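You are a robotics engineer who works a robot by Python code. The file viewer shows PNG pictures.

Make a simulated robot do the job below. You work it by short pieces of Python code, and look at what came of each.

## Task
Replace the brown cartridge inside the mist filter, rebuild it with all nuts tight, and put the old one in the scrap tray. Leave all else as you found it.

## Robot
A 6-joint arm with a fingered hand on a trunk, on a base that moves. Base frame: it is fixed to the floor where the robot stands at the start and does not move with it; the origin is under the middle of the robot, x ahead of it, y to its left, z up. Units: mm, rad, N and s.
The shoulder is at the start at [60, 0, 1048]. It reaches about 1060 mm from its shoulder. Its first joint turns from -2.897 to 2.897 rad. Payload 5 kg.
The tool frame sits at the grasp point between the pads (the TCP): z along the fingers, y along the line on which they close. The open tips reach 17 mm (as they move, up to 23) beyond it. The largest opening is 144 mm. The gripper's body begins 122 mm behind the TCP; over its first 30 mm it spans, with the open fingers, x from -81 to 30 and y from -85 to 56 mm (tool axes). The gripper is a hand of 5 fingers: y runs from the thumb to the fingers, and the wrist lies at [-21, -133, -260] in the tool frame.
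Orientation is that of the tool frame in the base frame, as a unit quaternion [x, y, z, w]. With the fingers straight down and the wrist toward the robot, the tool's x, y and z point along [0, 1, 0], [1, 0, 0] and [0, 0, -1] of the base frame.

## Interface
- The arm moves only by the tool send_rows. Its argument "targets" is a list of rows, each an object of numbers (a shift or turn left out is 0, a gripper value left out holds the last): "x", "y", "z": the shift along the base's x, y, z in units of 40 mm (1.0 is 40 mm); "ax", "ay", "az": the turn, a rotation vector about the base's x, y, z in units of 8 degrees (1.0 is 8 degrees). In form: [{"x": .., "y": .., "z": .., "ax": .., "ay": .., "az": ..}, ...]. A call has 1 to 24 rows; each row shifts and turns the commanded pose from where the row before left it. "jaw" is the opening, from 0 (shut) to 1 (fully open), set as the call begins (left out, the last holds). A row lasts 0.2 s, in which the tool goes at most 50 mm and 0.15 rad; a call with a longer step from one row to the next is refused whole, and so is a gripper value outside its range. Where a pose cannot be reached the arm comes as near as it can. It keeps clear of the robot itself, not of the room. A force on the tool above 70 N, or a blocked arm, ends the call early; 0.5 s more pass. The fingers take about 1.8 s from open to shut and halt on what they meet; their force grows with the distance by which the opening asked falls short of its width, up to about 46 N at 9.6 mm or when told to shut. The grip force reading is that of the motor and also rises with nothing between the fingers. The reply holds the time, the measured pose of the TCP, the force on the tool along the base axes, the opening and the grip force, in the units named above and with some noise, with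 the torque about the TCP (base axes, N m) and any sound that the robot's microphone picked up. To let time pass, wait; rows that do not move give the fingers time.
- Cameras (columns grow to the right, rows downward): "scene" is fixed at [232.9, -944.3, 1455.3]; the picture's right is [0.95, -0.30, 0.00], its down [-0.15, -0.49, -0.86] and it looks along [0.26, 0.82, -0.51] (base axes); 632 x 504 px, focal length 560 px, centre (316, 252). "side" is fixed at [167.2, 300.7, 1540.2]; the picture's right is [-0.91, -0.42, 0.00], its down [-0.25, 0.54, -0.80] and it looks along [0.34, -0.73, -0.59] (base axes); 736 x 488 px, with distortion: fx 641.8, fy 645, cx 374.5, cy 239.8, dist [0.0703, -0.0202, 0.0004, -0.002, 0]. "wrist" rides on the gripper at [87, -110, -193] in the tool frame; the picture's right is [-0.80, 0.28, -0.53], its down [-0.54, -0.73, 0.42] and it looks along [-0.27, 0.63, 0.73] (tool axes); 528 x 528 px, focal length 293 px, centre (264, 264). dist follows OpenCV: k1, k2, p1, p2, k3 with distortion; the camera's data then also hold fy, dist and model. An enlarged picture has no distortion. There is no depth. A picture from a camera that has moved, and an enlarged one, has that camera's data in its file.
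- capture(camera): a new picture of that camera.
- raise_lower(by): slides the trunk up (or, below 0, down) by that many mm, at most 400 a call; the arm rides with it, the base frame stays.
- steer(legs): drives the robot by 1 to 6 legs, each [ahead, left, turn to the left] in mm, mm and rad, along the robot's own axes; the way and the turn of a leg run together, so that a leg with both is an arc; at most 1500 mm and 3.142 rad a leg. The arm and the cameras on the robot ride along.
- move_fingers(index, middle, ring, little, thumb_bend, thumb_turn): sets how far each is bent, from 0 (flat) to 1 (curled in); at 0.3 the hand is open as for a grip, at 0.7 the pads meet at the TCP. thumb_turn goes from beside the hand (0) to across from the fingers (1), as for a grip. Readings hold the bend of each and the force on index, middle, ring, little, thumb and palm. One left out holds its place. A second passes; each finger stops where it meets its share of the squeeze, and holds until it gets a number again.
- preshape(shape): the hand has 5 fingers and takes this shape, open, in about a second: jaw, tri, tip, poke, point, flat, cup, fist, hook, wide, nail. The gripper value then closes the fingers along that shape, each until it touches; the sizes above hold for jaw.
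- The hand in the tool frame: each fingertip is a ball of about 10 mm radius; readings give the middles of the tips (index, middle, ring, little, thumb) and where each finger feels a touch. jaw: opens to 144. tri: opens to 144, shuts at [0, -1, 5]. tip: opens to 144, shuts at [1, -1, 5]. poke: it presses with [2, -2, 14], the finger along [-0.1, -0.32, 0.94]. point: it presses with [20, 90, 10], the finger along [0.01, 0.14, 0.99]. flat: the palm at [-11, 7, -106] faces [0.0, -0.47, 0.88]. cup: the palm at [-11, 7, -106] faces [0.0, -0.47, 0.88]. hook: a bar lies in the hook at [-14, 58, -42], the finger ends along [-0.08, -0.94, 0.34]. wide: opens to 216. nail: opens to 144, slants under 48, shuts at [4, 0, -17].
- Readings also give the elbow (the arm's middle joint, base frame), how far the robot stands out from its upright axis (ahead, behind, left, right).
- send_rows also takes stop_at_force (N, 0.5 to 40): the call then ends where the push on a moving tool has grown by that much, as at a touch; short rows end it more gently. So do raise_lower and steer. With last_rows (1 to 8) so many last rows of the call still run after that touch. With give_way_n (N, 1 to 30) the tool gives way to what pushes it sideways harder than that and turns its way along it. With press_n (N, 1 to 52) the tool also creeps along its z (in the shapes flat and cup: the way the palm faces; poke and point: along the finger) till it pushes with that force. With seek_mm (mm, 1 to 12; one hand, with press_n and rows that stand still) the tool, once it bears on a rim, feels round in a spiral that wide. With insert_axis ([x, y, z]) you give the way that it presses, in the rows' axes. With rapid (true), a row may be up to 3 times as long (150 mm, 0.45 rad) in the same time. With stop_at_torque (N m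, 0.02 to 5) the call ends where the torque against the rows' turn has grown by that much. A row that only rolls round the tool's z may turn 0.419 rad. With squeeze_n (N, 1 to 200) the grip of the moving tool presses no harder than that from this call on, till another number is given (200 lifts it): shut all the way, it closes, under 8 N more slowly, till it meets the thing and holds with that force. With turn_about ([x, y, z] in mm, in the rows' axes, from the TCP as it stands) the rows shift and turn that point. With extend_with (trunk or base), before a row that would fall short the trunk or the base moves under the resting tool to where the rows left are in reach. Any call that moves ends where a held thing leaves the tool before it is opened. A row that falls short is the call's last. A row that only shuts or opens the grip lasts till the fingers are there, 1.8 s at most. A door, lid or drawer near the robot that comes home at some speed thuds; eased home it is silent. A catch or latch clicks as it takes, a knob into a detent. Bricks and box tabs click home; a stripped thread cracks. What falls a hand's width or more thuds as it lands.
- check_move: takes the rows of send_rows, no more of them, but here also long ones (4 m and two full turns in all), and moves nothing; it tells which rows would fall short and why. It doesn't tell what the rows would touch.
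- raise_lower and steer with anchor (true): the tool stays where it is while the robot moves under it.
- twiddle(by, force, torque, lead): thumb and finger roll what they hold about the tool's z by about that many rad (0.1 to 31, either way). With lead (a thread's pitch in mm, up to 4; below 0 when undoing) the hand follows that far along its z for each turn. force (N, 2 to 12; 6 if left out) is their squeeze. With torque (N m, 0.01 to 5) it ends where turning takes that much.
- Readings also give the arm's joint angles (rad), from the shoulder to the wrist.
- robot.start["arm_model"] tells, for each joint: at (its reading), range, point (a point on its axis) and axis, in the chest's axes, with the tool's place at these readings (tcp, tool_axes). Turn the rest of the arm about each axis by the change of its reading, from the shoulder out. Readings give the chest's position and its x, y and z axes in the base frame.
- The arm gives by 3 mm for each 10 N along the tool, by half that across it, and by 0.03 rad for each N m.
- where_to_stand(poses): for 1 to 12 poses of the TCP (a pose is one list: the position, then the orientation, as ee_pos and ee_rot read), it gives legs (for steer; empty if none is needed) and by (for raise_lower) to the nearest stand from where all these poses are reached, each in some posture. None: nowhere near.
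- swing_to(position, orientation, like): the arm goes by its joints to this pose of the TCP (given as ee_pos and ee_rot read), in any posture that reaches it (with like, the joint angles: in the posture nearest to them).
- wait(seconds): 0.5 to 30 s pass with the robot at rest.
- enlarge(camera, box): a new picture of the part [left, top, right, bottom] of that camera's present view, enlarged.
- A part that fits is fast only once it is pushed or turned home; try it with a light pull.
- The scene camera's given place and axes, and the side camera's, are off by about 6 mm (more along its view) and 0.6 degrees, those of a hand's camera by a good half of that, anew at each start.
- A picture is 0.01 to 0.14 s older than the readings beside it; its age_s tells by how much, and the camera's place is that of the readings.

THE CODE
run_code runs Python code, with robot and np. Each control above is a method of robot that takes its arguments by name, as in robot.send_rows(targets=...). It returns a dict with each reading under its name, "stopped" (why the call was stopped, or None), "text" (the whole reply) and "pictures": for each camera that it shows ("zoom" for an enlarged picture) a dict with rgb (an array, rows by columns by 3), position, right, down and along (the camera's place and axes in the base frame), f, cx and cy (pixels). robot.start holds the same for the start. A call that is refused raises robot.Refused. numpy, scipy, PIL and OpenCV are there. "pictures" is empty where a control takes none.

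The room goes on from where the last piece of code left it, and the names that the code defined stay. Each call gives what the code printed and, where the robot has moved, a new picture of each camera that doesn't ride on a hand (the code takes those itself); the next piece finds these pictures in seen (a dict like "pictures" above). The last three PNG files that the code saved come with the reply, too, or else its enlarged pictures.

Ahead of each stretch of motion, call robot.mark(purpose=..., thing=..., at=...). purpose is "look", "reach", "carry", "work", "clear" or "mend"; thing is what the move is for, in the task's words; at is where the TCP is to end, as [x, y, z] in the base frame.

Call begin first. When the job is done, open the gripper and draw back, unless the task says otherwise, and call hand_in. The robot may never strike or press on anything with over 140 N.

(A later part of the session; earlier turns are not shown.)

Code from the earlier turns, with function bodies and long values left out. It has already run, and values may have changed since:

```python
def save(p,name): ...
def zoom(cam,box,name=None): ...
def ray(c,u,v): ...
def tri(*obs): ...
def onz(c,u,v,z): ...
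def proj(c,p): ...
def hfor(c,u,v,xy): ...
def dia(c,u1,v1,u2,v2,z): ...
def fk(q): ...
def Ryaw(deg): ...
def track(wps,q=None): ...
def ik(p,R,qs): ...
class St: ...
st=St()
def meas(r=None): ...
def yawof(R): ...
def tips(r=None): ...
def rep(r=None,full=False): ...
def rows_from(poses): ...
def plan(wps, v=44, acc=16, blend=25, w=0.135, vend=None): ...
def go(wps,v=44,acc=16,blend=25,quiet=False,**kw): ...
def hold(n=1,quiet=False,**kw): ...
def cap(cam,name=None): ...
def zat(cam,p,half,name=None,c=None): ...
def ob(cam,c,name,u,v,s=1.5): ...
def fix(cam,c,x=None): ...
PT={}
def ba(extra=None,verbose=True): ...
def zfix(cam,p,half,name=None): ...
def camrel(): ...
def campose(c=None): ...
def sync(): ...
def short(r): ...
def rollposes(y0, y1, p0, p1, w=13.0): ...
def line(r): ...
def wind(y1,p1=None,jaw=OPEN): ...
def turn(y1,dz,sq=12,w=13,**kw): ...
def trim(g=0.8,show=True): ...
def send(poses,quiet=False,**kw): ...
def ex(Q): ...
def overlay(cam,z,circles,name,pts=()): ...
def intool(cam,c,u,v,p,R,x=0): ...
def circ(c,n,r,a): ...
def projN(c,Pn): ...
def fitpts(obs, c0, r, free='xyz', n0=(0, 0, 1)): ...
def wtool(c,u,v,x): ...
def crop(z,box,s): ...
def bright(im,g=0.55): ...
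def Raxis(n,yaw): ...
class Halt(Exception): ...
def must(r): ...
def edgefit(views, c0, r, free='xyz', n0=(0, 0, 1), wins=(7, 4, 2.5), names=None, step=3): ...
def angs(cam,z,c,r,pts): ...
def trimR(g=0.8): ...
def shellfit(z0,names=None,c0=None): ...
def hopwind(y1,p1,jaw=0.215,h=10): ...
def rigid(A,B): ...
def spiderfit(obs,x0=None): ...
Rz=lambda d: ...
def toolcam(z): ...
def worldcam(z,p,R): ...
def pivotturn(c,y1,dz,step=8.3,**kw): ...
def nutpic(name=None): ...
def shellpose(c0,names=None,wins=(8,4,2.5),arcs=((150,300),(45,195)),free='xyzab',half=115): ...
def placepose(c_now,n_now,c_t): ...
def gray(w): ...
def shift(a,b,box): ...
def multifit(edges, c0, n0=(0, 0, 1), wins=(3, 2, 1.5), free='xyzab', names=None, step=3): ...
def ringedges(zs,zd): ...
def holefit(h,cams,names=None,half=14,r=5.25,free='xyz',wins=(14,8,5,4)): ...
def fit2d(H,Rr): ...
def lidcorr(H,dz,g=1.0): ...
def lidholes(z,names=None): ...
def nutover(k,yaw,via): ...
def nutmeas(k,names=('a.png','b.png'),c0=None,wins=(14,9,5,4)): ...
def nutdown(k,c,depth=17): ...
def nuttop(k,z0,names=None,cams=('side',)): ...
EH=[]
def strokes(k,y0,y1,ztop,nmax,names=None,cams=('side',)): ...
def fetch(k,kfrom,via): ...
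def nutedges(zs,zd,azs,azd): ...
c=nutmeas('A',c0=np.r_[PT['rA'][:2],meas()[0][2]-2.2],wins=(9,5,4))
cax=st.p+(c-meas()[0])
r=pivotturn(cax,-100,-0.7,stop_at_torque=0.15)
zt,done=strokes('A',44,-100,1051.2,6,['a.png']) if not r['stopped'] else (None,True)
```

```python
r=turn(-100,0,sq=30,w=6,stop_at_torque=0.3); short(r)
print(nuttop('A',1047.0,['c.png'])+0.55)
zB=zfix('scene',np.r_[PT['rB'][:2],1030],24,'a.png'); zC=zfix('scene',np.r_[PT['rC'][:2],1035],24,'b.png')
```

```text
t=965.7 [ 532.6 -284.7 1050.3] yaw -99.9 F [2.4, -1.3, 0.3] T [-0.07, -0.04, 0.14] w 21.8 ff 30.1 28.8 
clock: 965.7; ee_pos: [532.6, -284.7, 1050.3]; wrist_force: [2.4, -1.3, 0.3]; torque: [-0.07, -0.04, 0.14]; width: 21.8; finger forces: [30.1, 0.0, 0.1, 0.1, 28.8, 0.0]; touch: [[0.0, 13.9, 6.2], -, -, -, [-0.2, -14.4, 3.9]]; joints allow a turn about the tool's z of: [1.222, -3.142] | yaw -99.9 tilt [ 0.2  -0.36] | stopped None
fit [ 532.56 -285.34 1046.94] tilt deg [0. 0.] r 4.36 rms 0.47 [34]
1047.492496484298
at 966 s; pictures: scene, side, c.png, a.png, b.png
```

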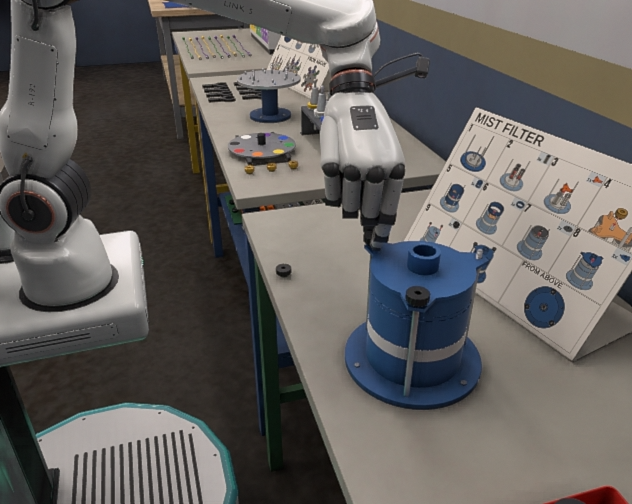

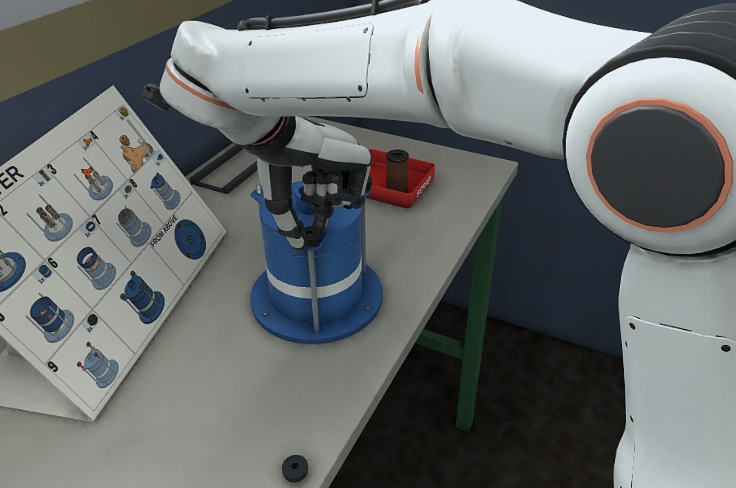

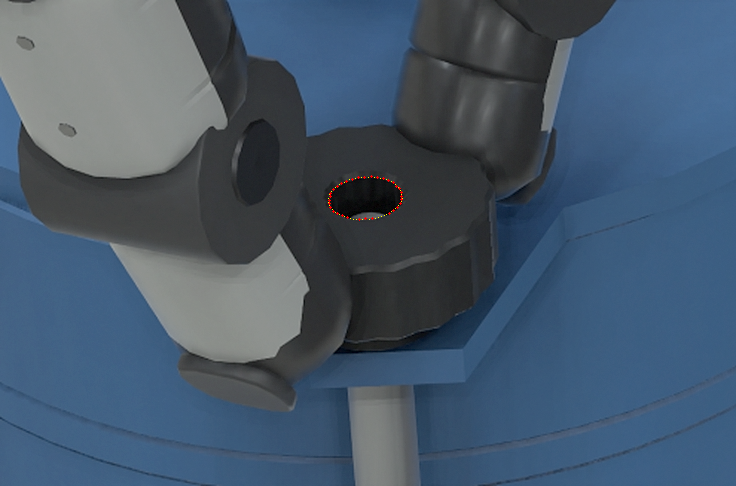

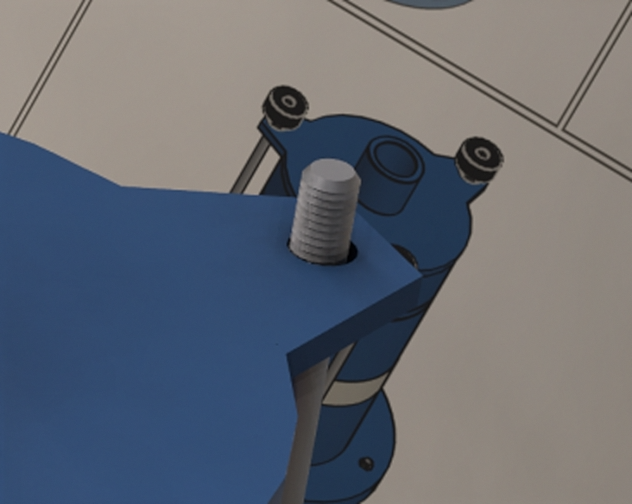

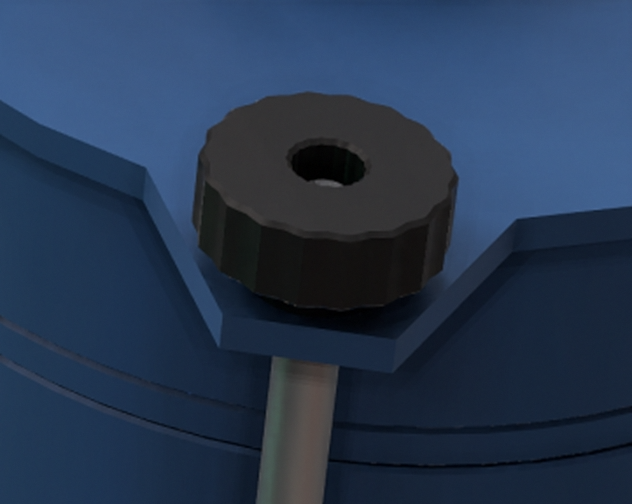

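```python
y0=yawof(st.R); ps=[(st.p.copy(),Ryaw(y0-3*(k+1))) for k in range(14)]
print(robot.check_move(targets=rows_from(ps))['text'][:60])
r=send(ps,quiet=True,stop_at_torque=0.2); short(r)
print(nuttop('A',1046.8,['c.png'])+0.55)
zB=zfix('scene',np.r_[PT['rB'][:2],1030],24,'a.png'); zC=zfix('scene',np.r_[PT['rC'][:2],1035],24,'b.png')
```

```text
every row is in reach
fingertips at the last pose, as now be
clock: 968.6; ee_pos: [531.3, -282.1, 1050.5]; wrist_force: [-2.6, 3.2, 0.4]; torque: [-0.05, 0.05, 0.01]; width: 20.7; finger forces: [27.2, 0.0, 0.0, 0.0, 29.0, 0.0]; touch: [[11.6, 11.8, 5.9], -, -, -, [1.5, -14.6, 3.2]]; joints allow a turn about the tool's z of: [0.698, -3.665]; stopped in row 12: the torque grew by the amount asked; the commanded pose is now the measured one | yaw -131.7 tilt [ 0.21 -0.08] | stopped stopped in row 12: the torque grew by the amount asked; the commanded pose is now the measured one
fit [ 532.56 -285.34 1046.9 ] tilt deg [0. 0.] r 4.36 rms 0.36 [35]
1047.450257814523
at 969 s; pictures: scene, side, c.png, a.png, b.png
```

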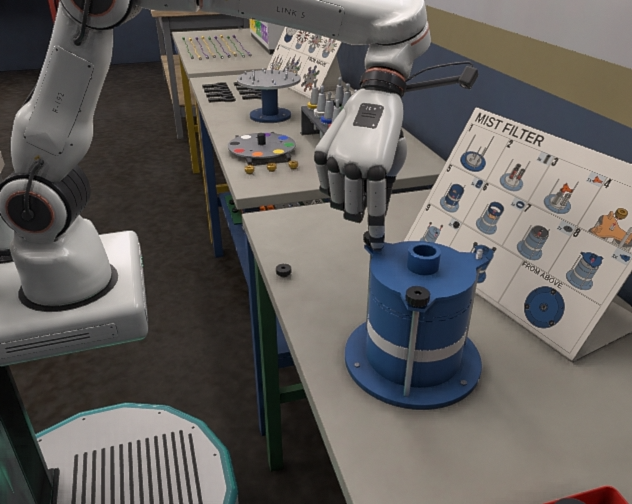

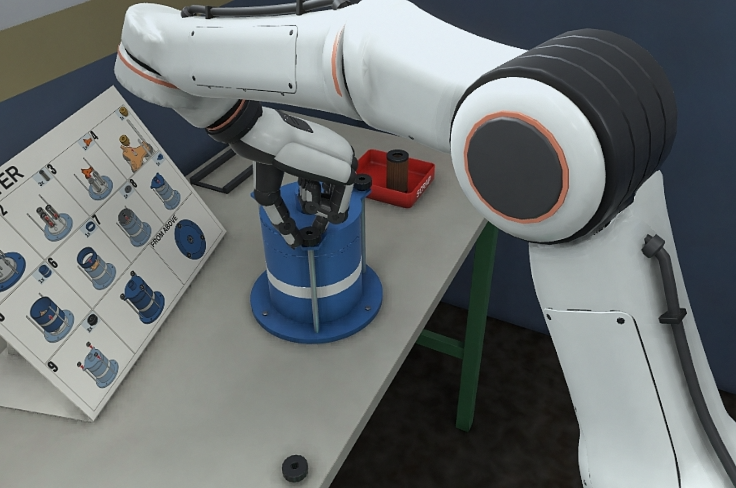

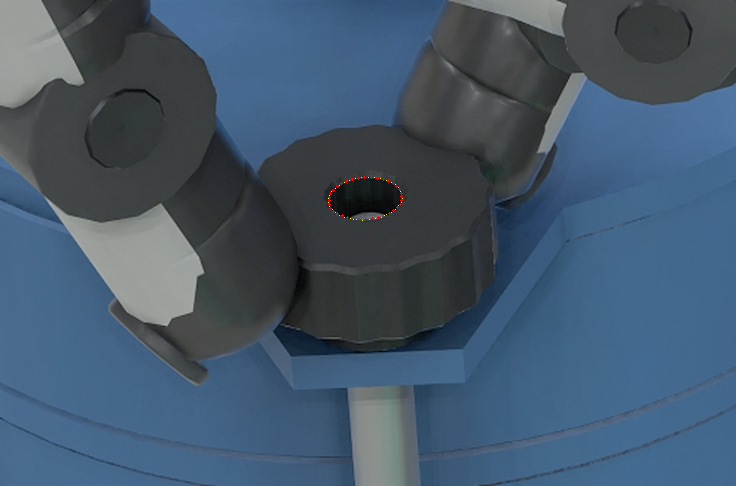

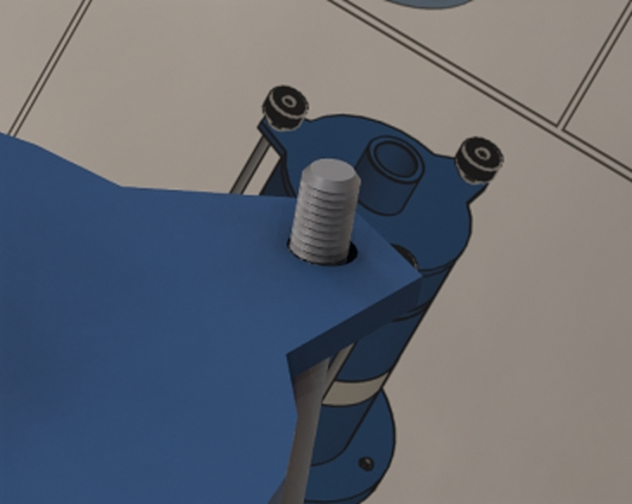

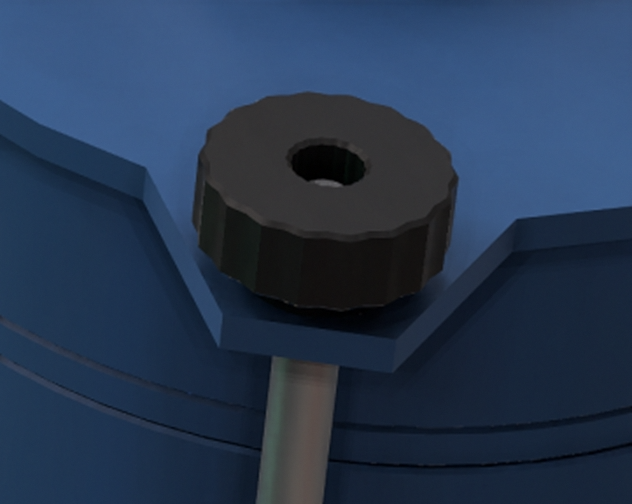

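```python
def fetch(k,kfrom,via,y_up=None):
    robot.mark(purpose="clear",thing="black nut",at=[*PT['r'+kfrom][:2],1092])
    N=np.r_[PT['n'+k][:2],878.8]; p0=st.p.copy()
    r=must(hold(1,quiet=True,jaw=0.3)); line(r)
    robot.mark(purpose="reach",thing="black nut",at=N.tolist())
    r=must(go([([p0[0],p0[1],1092],y_up)]+via+[([N[0],N[1],985],22),([N[0],N[1],897],30)],blend=[20]+[40]*len(via)+[30]))
    trim(0.8); trimR(0.6)
    r=must(go([(N,30)],v=8,acc=4)); 
    r=must(hold(2,quiet=True,jaw=0,squeeze_n=13)); short(r); print(r['fingertips'])
    z=zfix('scene',PT['n'+k],30,'a.png'); z=zfix('side',PT['n'+k],30,'b.png')
wps=[([531,-283,1092],-115),([470,-160,1092],-30),([445.7,-75,985],22),([445.7,-75,897],30)]
ps=plan(wps,blend=[20,40,30]); print(len(ps)); print(robot.check_move(targets=rows_from(ps)[:24])['text'][:80])
fetch('B','A',[([470,-160,1092],-30)],y_up=-115)
```

```text
24
every row is in reach
fingertips at the last pose, as now bent (base frame): [[4
  t=970.1 [ 533.6 -284.9 1050.4] yaw -131.6 F [-0.6, 0.0, -0.2] T [-0.02, 0.04, -0.01] w 44.1 ff 0.0 0.1 
t=976.1 pos [446.6 -77.1 899.4] cmd [445.68 -74.96 897.  ] yaw 29.7 tilt [-0.24  0.27] F [0.2, 0.3, -0.2] T [0.01, -0.01, 0.01] w 44.6 ff [0.0, 0.1, 0.1, 0.0, 0.1, 0.0]  
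trim [ 0.79 -2.12  3.19]
trimR [ 0.19  0.16 -0.25]
t=977.5 pos [446.7 -75.  878.1] cmd [445.68 -74.96 878.8 ] yaw 29.7 tilt [-0.24  0.27] F [0.4, -0.6, 0.4] T [0.01, -0.01, -0.02] w 44.6 ff [0.5, 0.0, 0.1, 0.0, 0.0, 0.0]  
clock: 979.2; ee_pos: [447.1, -74.9, 877.9]; wrist_force: [-0.1, -0.4, 0.9]; mean force: [0.26, 0.14, 0.78]; torque: [-0.01, -0.02, 0.0]; width: 22.1; finger forces: [13.1, 0.0, 0.0, 0.0, 12.3, 0.0]; touch: [[1.4, 13.5, 6.4], -, -, -, [1.6, -16.3, 4.6]]; joints allow a turn about the tool's z of: [0.349, -1.222] | yaw 29.7 tilt [-0.24  0.27] | stopped None
[[0.9, 20.0, 5.3], [-12.2, -5.3, -77.5], [-35.9, -9.6, -87.1], [-50.9, -9.9, -96.0], [-0.1, -24.7, 4.0]]
at 979 s; pictures: scene, side, a.png, b.png
```

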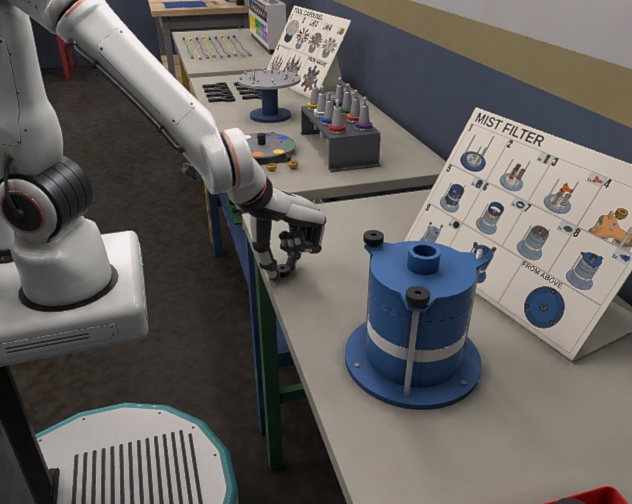

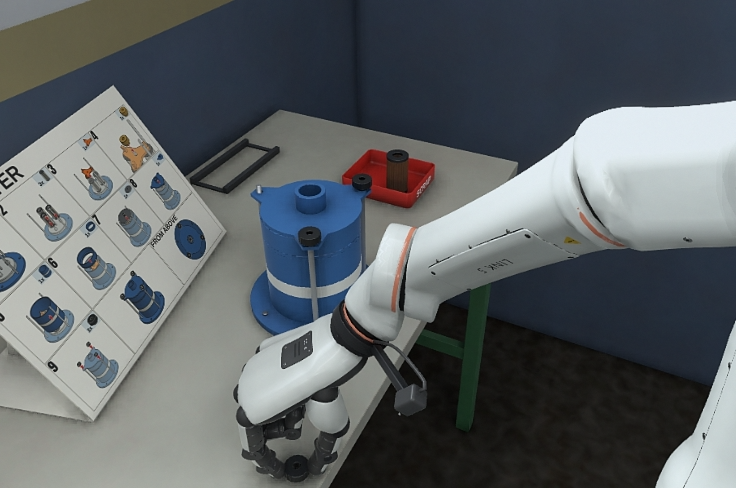

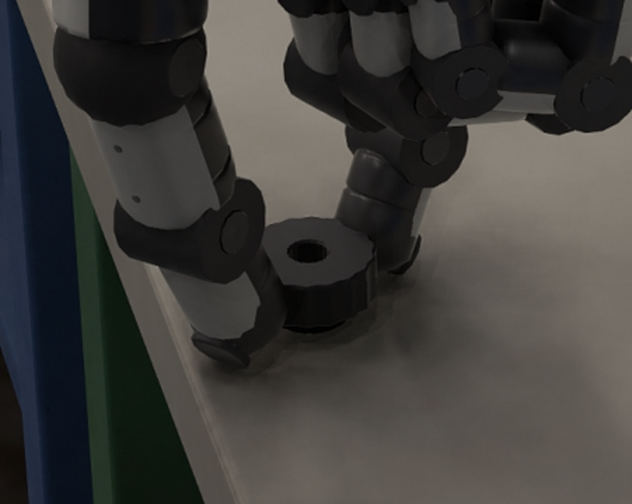

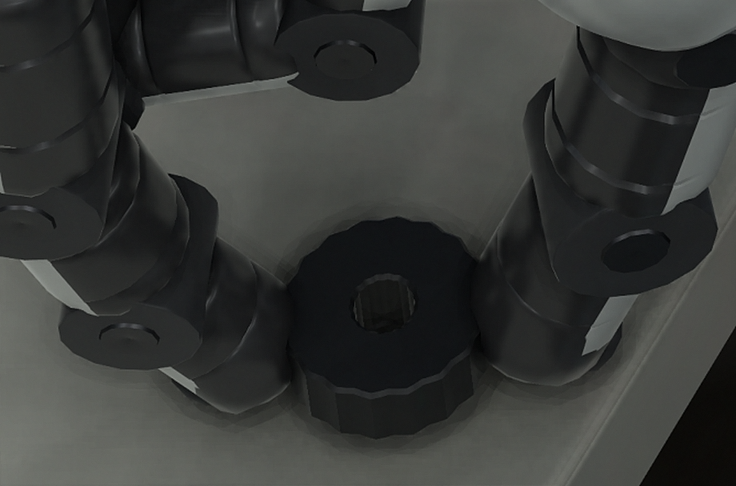

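```python
nutover('B',30,[([530,-185,1092],30)])
c=nutmeas('B',c0=meas()[0]+1.0*st.R[:,0]-1.5*st.R[:,1]+[0,0,-1.5])
```

```text
t=983.7 pos [ 662.3 -363.4 1067.3] cmd [ 663.91 -363.95 1067.  ] yaw 29.7 tilt [-0.14  0.21] F [-0.3, 0.4, 0.2] T [0.04, 0.01, -0.01] w 23.0 ff [12.5, 0.0, 0.1, 0.1, 12.5, 0.0]  
clock: 983.7; ee_pos: [662.3, -363.4, 1067.3]; wrist_force: [-0.3, 0.4, 0.2]; torque: [0.04, 0.01, -0.01]; width: 23.0; finger forces: [12.5, 0.0, 0.1, 0.1, 12.5, 0.0]; touch: [[-0.2, 14.5, 6.7], -, -, -, [1.9, -14.7, 4.0]]; joints allow a turn about the tool's z of: [2.618, -0.349] | yaw 29.7 tilt [-0.14  0.21] | stopped None
fit [ 661.71 -363.24 1065.37] tilt deg [0. 0.] r 4.36 rms 0.85 [20, 37]
nut - rod [-0.76  1.2  22.35]  nut - tcp [-0.59  0.16 -1.93]
at 984 s; pictures: scene, side, a.png, b.png
```

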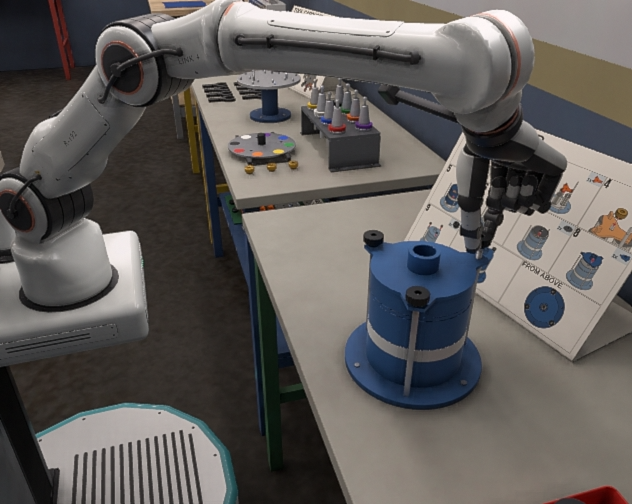

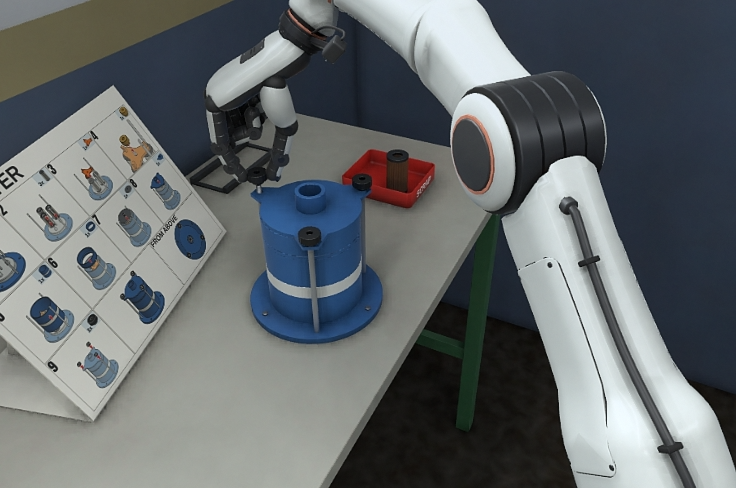

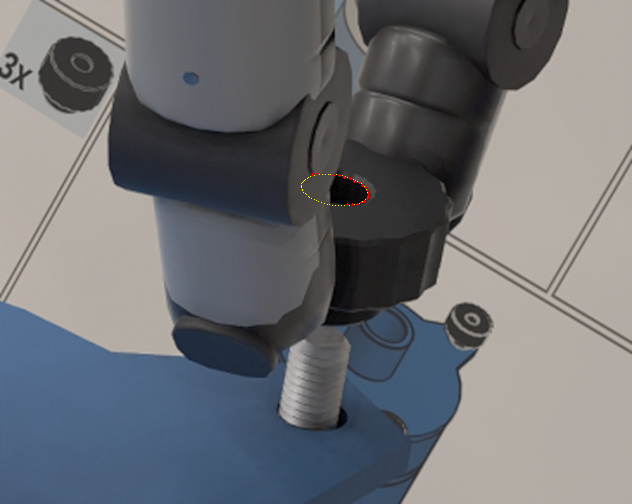

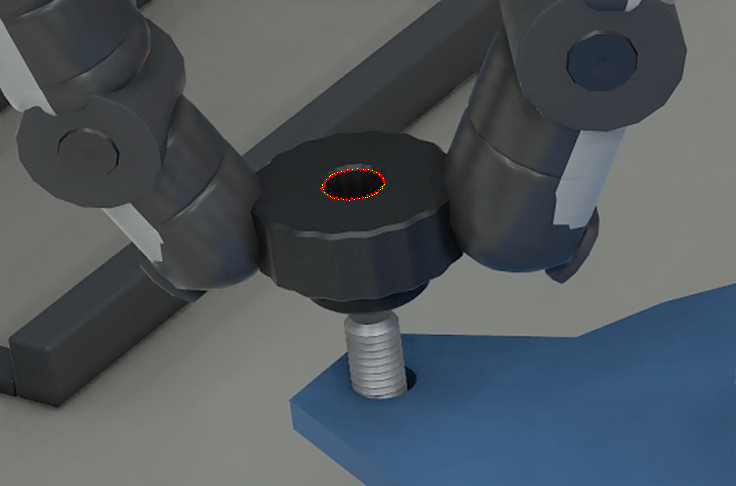

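```python
r=nutdown('B',c)
c=nutmeas('B',c0=np.r_[PT['rB'][:2],1051.0],wins=(9,5,4))
```

```text
t=985.9 pos [ 664.3 -364.2 1052.5] cmd [ 664.67 -365.15 1052.53] yaw 29.7 tilt [-0.14  0.21] F [-1.9, -2.2, 2.4] T [0.02, -0.02, 0.03] w 23.6 ff [12.1, 0.0, 0.1, 0.0, 13.5, 0.0] STOP: stopped in row 8: the force on the tool changed by as much as was asked; the commanded pose now lies on the row's line, as far along as the tool got
clock: 985.9; ee_pos: [664.3, -364.2, 1052.5]; wrist_force: [-1.9, -2.2, 2.4]; torque: [0.02, -0.02, 0.03]; width: 23.6; finger forces: [12.1, 0.0, 0.1, 0.0, 13.5, 0.0]; touch: [[0.0, 13.4, 6.4], -, -, -, [1.2, -16.3, 4.0]]; joints allow a turn about the tool's z of: [2.793, -0.349]; stopped in row 8: the force on the tool changed by as much as was asked; the commanded pose now lies on the row's line, as far along as the tool got | yaw 29.7 tilt [-0.14  0.21] | stopped stopped in row 8: the force on the tool changed by as much as was asked; the commanded pose now lies on the row's line, as far along as the tool got
fit [ 662.66 -364.49 1051.21] tilt deg [0. 0.] r 4.36 rms 0.68 [20, 37]
nut - rod [ 0.19 -0.04  8.18]  nut - tcp [-1.64 -0.29 -1.29]
at 986 s; pictures: scene, side, a.png, b.png
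```

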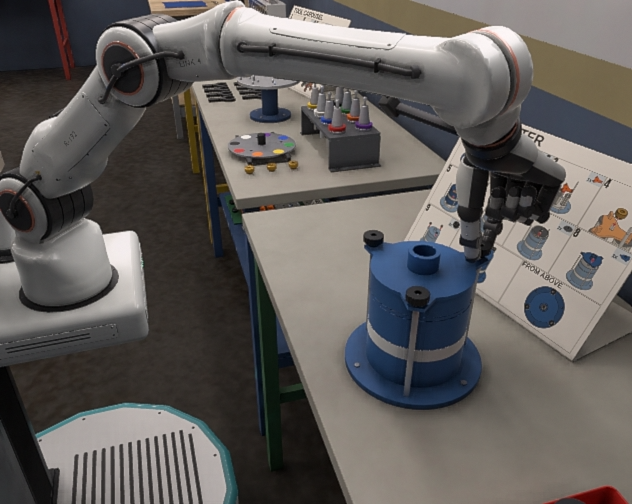

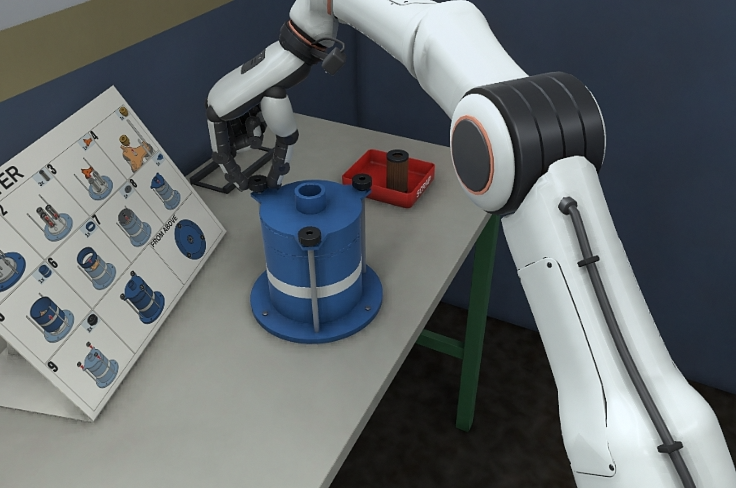

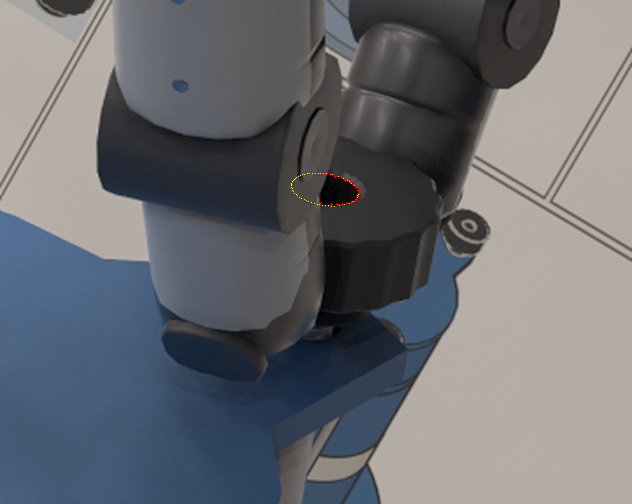

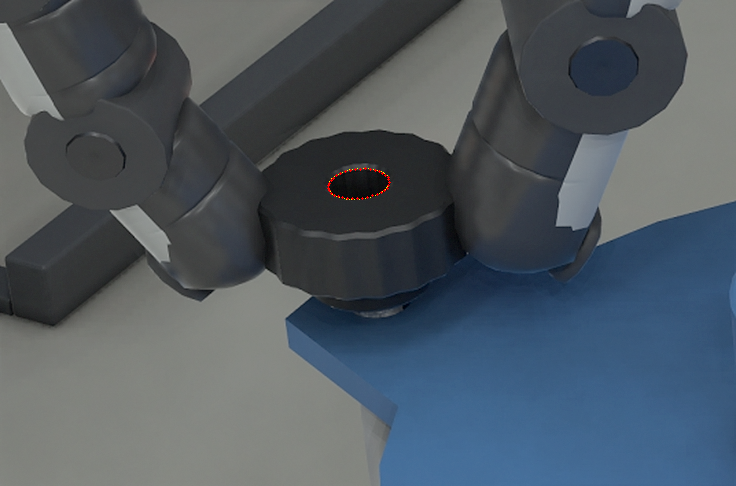

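```python
robot.mark(purpose="work",thing="black nut",at=[662.7,-364.4,1050])
cax=st.p+(c-meas()[0])+[-0.4,0,0]; EH.clear()
r=pivotturn(cax,-110,-0.7,stop_at_torque=0.15)
zt,done=strokes('B',30,-110,1051.25,7,['a.png']) if not r['stopped'] else (None,True)
print(zt,done); z=zfix('side',np.r_[PT['rB'][:2],1040],24,'b.png')
```

```text
t=990.0 [ 661.2 -366.6 1051.6] yaw -110.1 F [1.1, 0.6, 1.5] T [0.01, 0.0, 0.0] w 24.3 ff 12.1 13.4 
  t=994.0 [ 662.  -362.8 1051.5] yaw 30.4 F [-0.1, 0.1, -0.6] T [0.0, -0.01, -0.03] w 35.4 ff 0.0 0.0 
fit [ 662.66 -364.44 1050.76] tilt deg [0. 0.] r 4.36 rms 0.67 [37]
   top 1051.31 pose err [-0.66  1.64 -1.35]
  t=998.0 [ 662.1 -363.7 1052. ] yaw -110.4 F [1.8, -3.0, -0.1] T [-0.07, 0.06, 0.03] w 24.6 ff 13.6 11.3 
  t=1002.5 [ 661.3 -363.3 1052. ] yaw 29.7 F [-0.5, 0.6, -0.6] T [-0.01, 0.03, 0.01] w 36.4 ff 0.0 0.0 
fit [ 662.66 -364.44 1050.26] tilt deg [0. 0.] r 4.36 rms 0.68 [37]
   top 1050.81 pose err [-1.36  1.14 -0.42]
  t=1006.3 [ 663.  -363.7 1051.4] yaw -110.1 F [3.0, -0.9, 0.0] T [-0.02, -0.01, 0.04] w 26.5 ff 11.6 11.4 
  t=1010.3 [ 663.5 -364.1 1051.4] yaw 30.2 F [0.4, 0.6, -1.1] T [0.04, 0.0, 0.02] w 35.8 ff 0.0 0.0 
fit [ 662.66 -364.44 1049.76] tilt deg [0. 0.] r 4.36 rms 0.61 [37]
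   top 1050.31 pose err [ 0.84  0.34 -0.52]
  t=1014.3 [ 663.5 -364.6 1050.8] yaw -110.1 F [-0.3, 0.2, 0.2] T [0.0, 0.06, 0.05] w 24.6 ff 12.5 11.9 
  t=1018.4 [ 662.7 -364.2 1052.2] yaw 30.0 F [0.7, -0.5, -0.2] T [-0.02, 0.03, -0.01] w 36.0 ff 0.0 0.1 
fit [ 662.66 -364.44 1049.27] tilt deg [0. 0.] r 4.36 rms 0.62 [37]
   top 1049.82 pose err [0.04 0.24 0.77]
  t=1022.5 [ 663.1 -364.6 1050.9] yaw -110.0 F [-0.9, -0.4, 0.5] T [-0.07, 0.01, 0.01] w 23.6 ff 13.0 12.2 
  t=1026.5 [ 663.2 -365.  1050.8] yaw 30.0 F [0.9, 0.3, 0.4] T [-0.04, 0.0, -0.01] w 38.4 ff 0.0 0.1 
fit [ 662.66 -364.44 1048.77] tilt deg [0. 0.] r 4.36 rms 0.64 [36]
   top 1049.32 pose err [ 0.54 -0.56 -0.14]
  t=1031.0 [ 663.3 -364.9 1050.6] yaw -110.1 F [1.8, 1.2, 1.0] T [-0.02, 0.01, 0.04] w 25.4 ff 11.5 11.4 
  t=1035.1 [ 662.2 -364.8 1050.2] yaw 30.2 F [-0.1, 0.0, 0.1] T [0.02, -0.05, 0.05] w 35.4 ff 0.1 0.0 
fit [ 662.66 -364.44 1048.27] tilt deg [0. 0.] r 4.36 rms 0.60 [36]
   top 1048.82 pose err [-0.46 -0.36 -0.24]
  t=1039.0 [ 663.9 -364.1 1050. ] yaw -110.3 F [0.5, -1.8, -0.7] T [-0.01, 0.01, 0.0] w 23.0 ff 13.4 11.7 
  t=1043.4 [ 662.5 -363.9 1049.4] yaw 29.9 F [0.0, 0.8, -0.5] T [-0.05, 0.01, -0.01] w 38.9 ff 0.1 0.0 
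fit [ 662.66 -364.44 1047.79] tilt deg [0. 0.] r 4.36 rms 0.61 [37]
   top 1048.34 pose err [-0.16  0.54 -0.6 ]
  t=1047.4 [ 662.6 -364.7 1050.7] yaw -109.8 F [1.2, -2.1, -1.2] T [-0.04, 0.0, 0.09] w 24.6 ff 6.0 3.9 
1047.8558943147034 False
at 1047 s; pictures: scene, side, a.png, b.png
```

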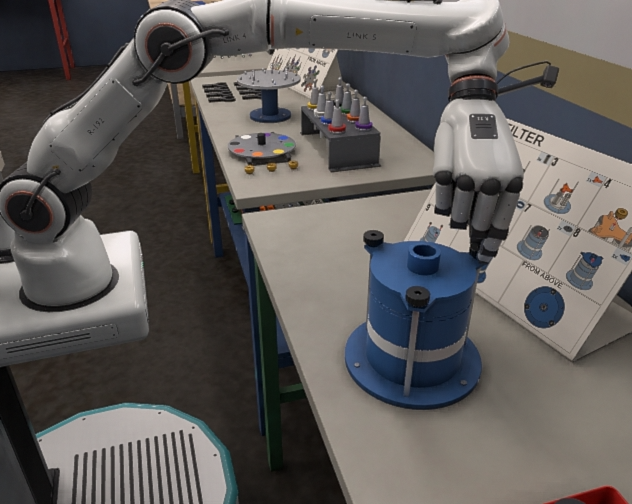

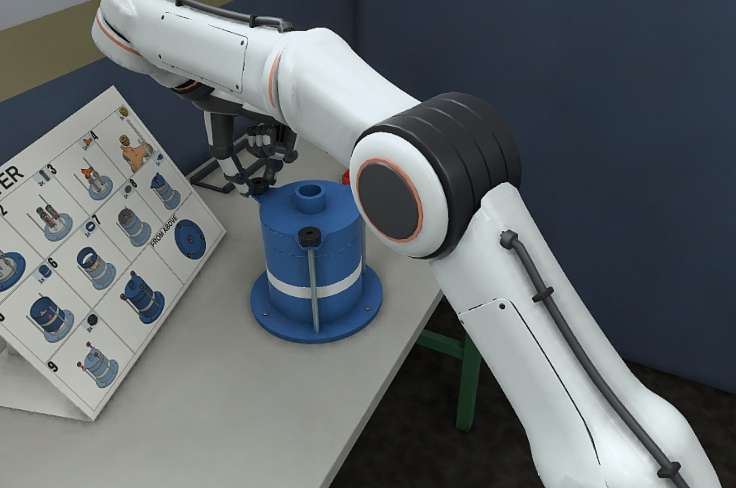

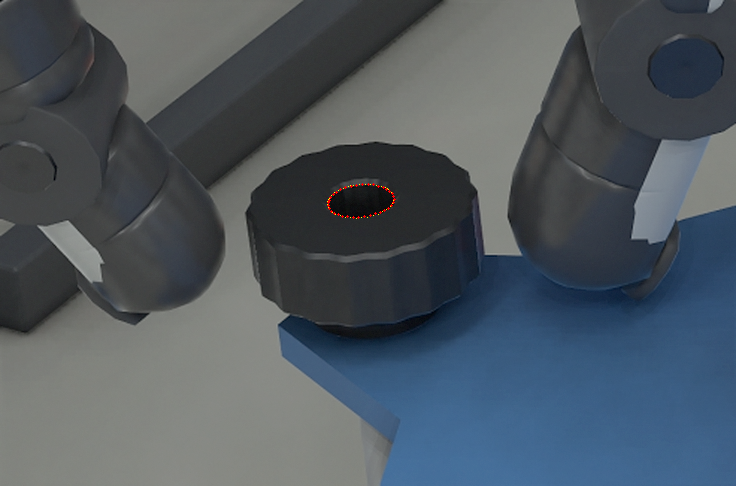

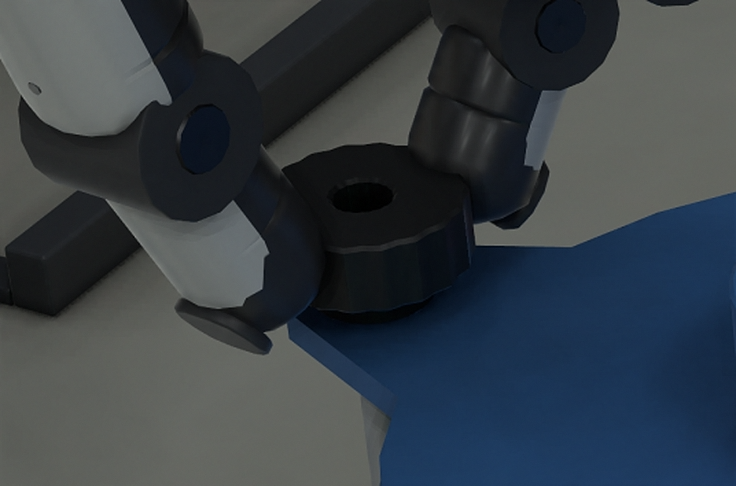

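```python
def tighten(k,y0,span=75,sq=34,tq=0.33):
    ps=[(st.p.copy(),st.R.copy())]+[(st.p.copy(),Ryaw(y0-min(span,3.3*(j+1)))) for j in range(int(np.ceil(span/3.3)))]
    r=must(hold(1,quiet=True,jaw=0,squeeze_n=sq)); line(r); print('  ',r['fingertips'][0],r['fingertips'][4],r['touch'][0],r['touch'][4])
    t0=r['torque'][2]
    r=send(ps[1:24],quiet=True,stop_at_torque=float(np.clip(tq-t0,0.2,0.42))); line(r); print('  ',r['fingertips'][0],r['fingertips'][4],r['touch'][0],r['touch'][4]); return r
must(wind(-25,np.r_[PT['rB'][:2]+[0.2,0],1049.6],jaw=0.25))
print(nuttop('B',1047.3,['a.png'])+0.55)
r=tighten('B',-25)
print(nuttop('B',1047.1,['b.png'])+0.55)
```

```text
t=1050.6 [ 662.8 -364.4 1049.5] yaw -24.9 F [-0.4, 0.8, 0.0] T [0.01, -0.02, -0.01] w 36.1 ff 0.1 0.0 
fit [ 662.66 -364.44 1047.46] tilt deg [0. 0.] r 4.36 rms 0.69 [37]
1048.0111517139992
  t=1051.9 [ 662.2 -364.8 1050.2] yaw -25.2 F [-2.1, 1.0, -0.2] T [-0.04, -0.01, -0.06] w 21.7 ff 29.5 31.3 
   [3.0, 21.2, 6.1] [-2.1, -21.2, 4.0] [4.1, 14.9, 6.3] [-3.4, -14.1, 4.0]
  t=1057.7 [ 662.7 -364.6 1050.1] yaw -80.0 F [-2.2, 0.7, 0.3] T [-0.03, 0.03, 0.4] w 21.2 ff 32.5 33.7 stopped in row 18: the torque grew by the amount asked; the commanded pose is now the measured one
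   [1.0, 21.2, 4.6] [-0.1, -22.7, 4.2] [0.5, 13.4, 4.8] [1.1, -13.8, 4.1]
fit [ 662.66 -364.44 1047.3 ] tilt deg [0. 0.] r 4.36 rms 0.67 [22]
1047.8521661926604
at 1058 s; pictures: scene, side, a.png, b.png
```

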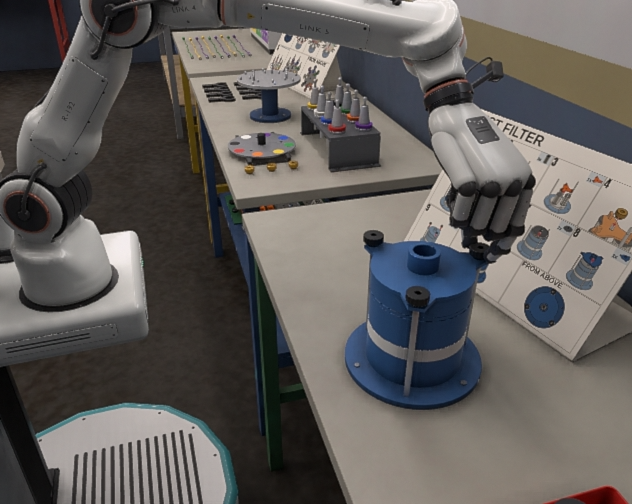

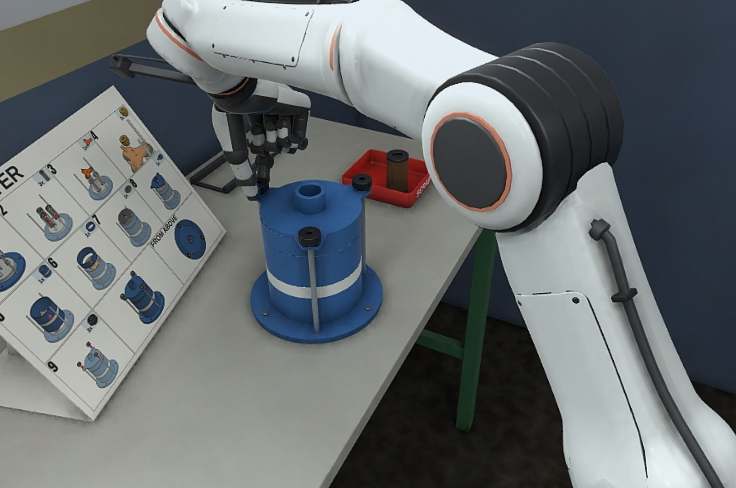

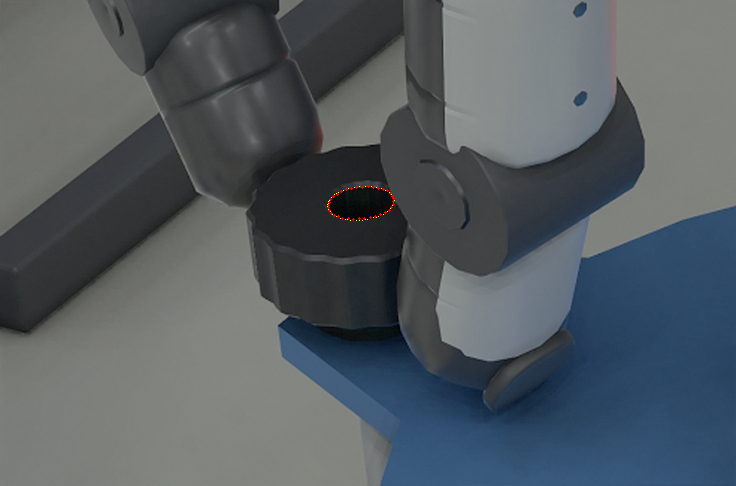

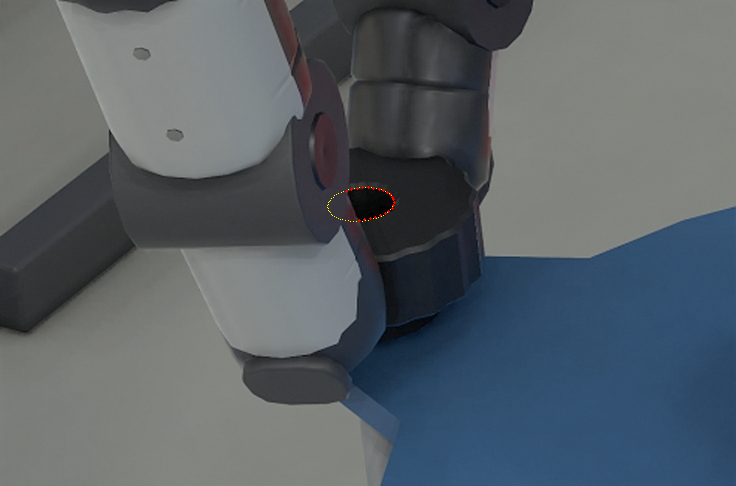

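```python
def hop(kfrom,k,y0):
    robot.mark(purpose="clear",thing="black nut",at=[*PT['r'+kfrom][:2],1082])
    r=must(hold(1,quiet=True,jaw=0.28)); line(r)
    st.p=0.5*(st.p+meas()[0]); p0=st.p.copy(); ys=yawof(st.R)
    T=np.r_[PT['r'+k][:2]+[0.2,0],1049.8]
    robot.mark(purpose="reach",thing="black nut",at=T.tolist())
    r=must(go([([p0[0],p0[1],1084],ys+0.1*(y0-ys)),([T[0],T[1],1084],ys+0.9*(y0-ys)),(T+[0,0,10],y0)],v=34,acc=10,blend=16))
    trim(0.8)
    r=must(go([(T,y0)],v=6,acc=4))
    robot.mark(purpose="work",thing="black nut",at=T.tolist())
hop('B','C',-10)
print(nuttop('C',1047.15,['a.png'])+0.55)
```

```text
t=1059.2 [ 662.7 -364.6 1050.3] yaw -80.7 F [-0.1, 0.1, 0.2] T [-0.01, -0.05, 0.01] w 39.9 ff 0.0 0.0 
t=1062.3 pos [ 529.8 -437.4 1059.7] cmd [ 528.95 -437.28 1059.8 ] yaw -10.6 tilt [0.01 0.16] F [-0.2, -0.8, -0.3] T [-0.03, 0.0, 0.01] w 40.2 ff [0.0, 0.1, 0.0, 0.1, 0.0, 0.0]  
trim [0.14 0.16 0.17]
t=1063.1 pos [ 529.  -436.5 1050.6] cmd [ 528.95 -437.28 1049.8 ] yaw -10.5 tilt [-0.04  0.41] F [0.2, 0.4, 0.4] T [-0.02, 0.0, 0.0] w 40.2 ff [0.0, 0.1, 0.0, 0.0, 0.1, 0.0]  
fit [ 528.95 -437.28 1047.25] tilt deg [0. 0.] r 4.36 rms 0.64 [37]
1047.795548970098
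at 1063 s; pictures: scene, side, a.png
```

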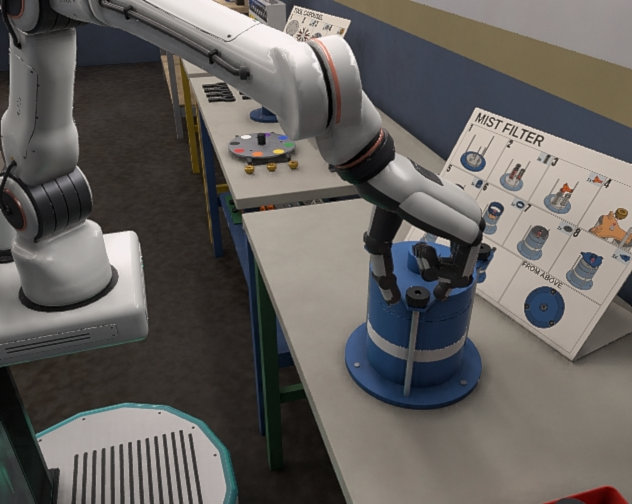

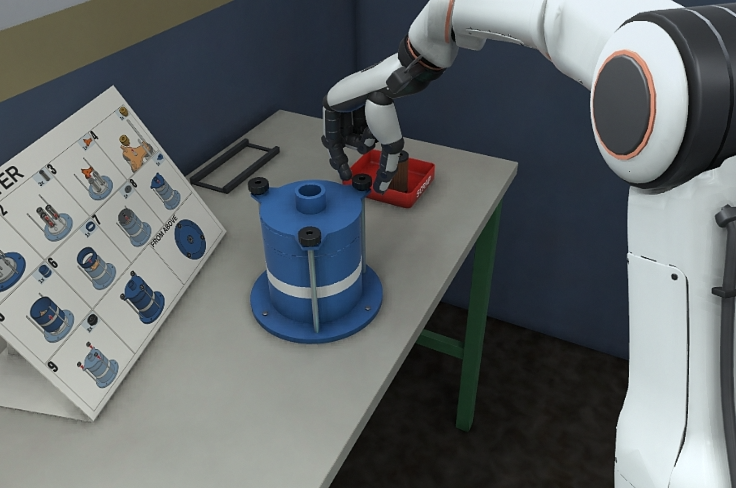

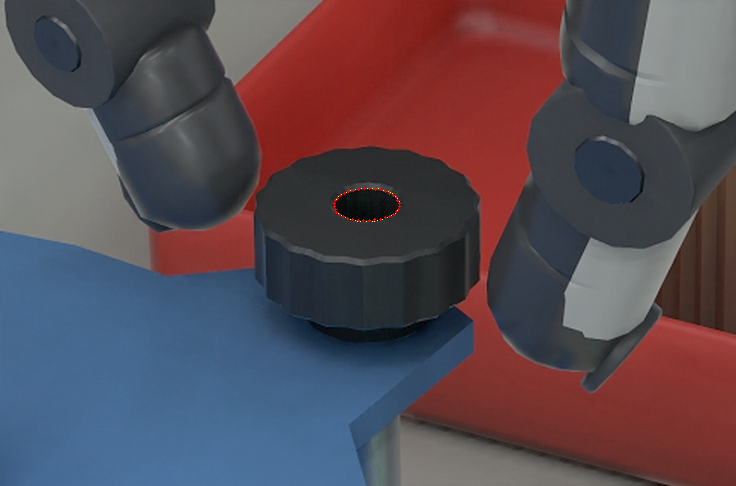

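```python
hA0=nuttop('A',1046.9)+0.55; hB0=nuttop('B',1047.3)+0.55; print(hA0,hB0)
r=tighten('C',-10)
print(nuttop('C',1047.1,['a.png'])+0.55)
hA1=nuttop('A',1046.9,['b.png'])+0.55; hB1=nuttop('B',1047.3,['c.png'])+0.55; print(hA1,hB1)
```

```text
fit [ 532.56 -285.34 1046.97] tilt deg [0. 0.] r 4.36 rms 0.39 [31]
fit [ 662.66 -364.44 1047.44] tilt deg [0. 0.] r 4.36 rms 0.67 [37]
1047.5169547815913 1047.9945526036881
  t=1064.6 [ 529.4 -437.  1050.6] yaw -10.6 F [1.2, 0.5, -0.7] T [-0.01, -0.07, 0.01] w 18.3 ff 36.0 35.0 
   [1.0, 20.8, 5.6] [-0.6, -22.3, 3.7] [0.8, 15.2, 6.0] [0.9, -14.1, 3.4]
  t=1069.8 [ 529.5 -437.3 1050.1] yaw -55.8 F [0.9, 0.2, 0.9] T [-0.01, -0.02, 0.34] w 17.4 ff 35.3 35.4 stopped in row 16: the torque grew by the amount asked; the commanded pose is now the measured one
   [0.3, 20.8, 6.4] [-0.9, -22.5, 4.6] [-1.5, 14.0, 5.8] [0.8, -14.6, 4.2]
numpy/_core/fromnumeric.py:3860: RuntimeWarning: Mean of empty slice.
  return _methods._mean(a, axis=axis, dtype=dtype,
numpy/_core/_methods.py:144: RuntimeWarning: invalid value encountered in scalar divide
  ret = ret.dtype.type(ret / rcount)
fit [ 528.95 -437.28 1048.09] tilt deg [0. 0.] r 4.36 rms nan [0]
1048.635496945916
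fit [ 532.56 -285.34 1046.89] tilt deg [0. 0.] r 4.36 rms 0.40 [32]
fit [ 662.66 -364.44 1047.29] tilt deg [0. 0.] r 4.36 rms 0.60 [36]
1047.438736961128 1047.8400130277132
at 1070 s; pictures: scene, side, a.png, b.png, c.png
```

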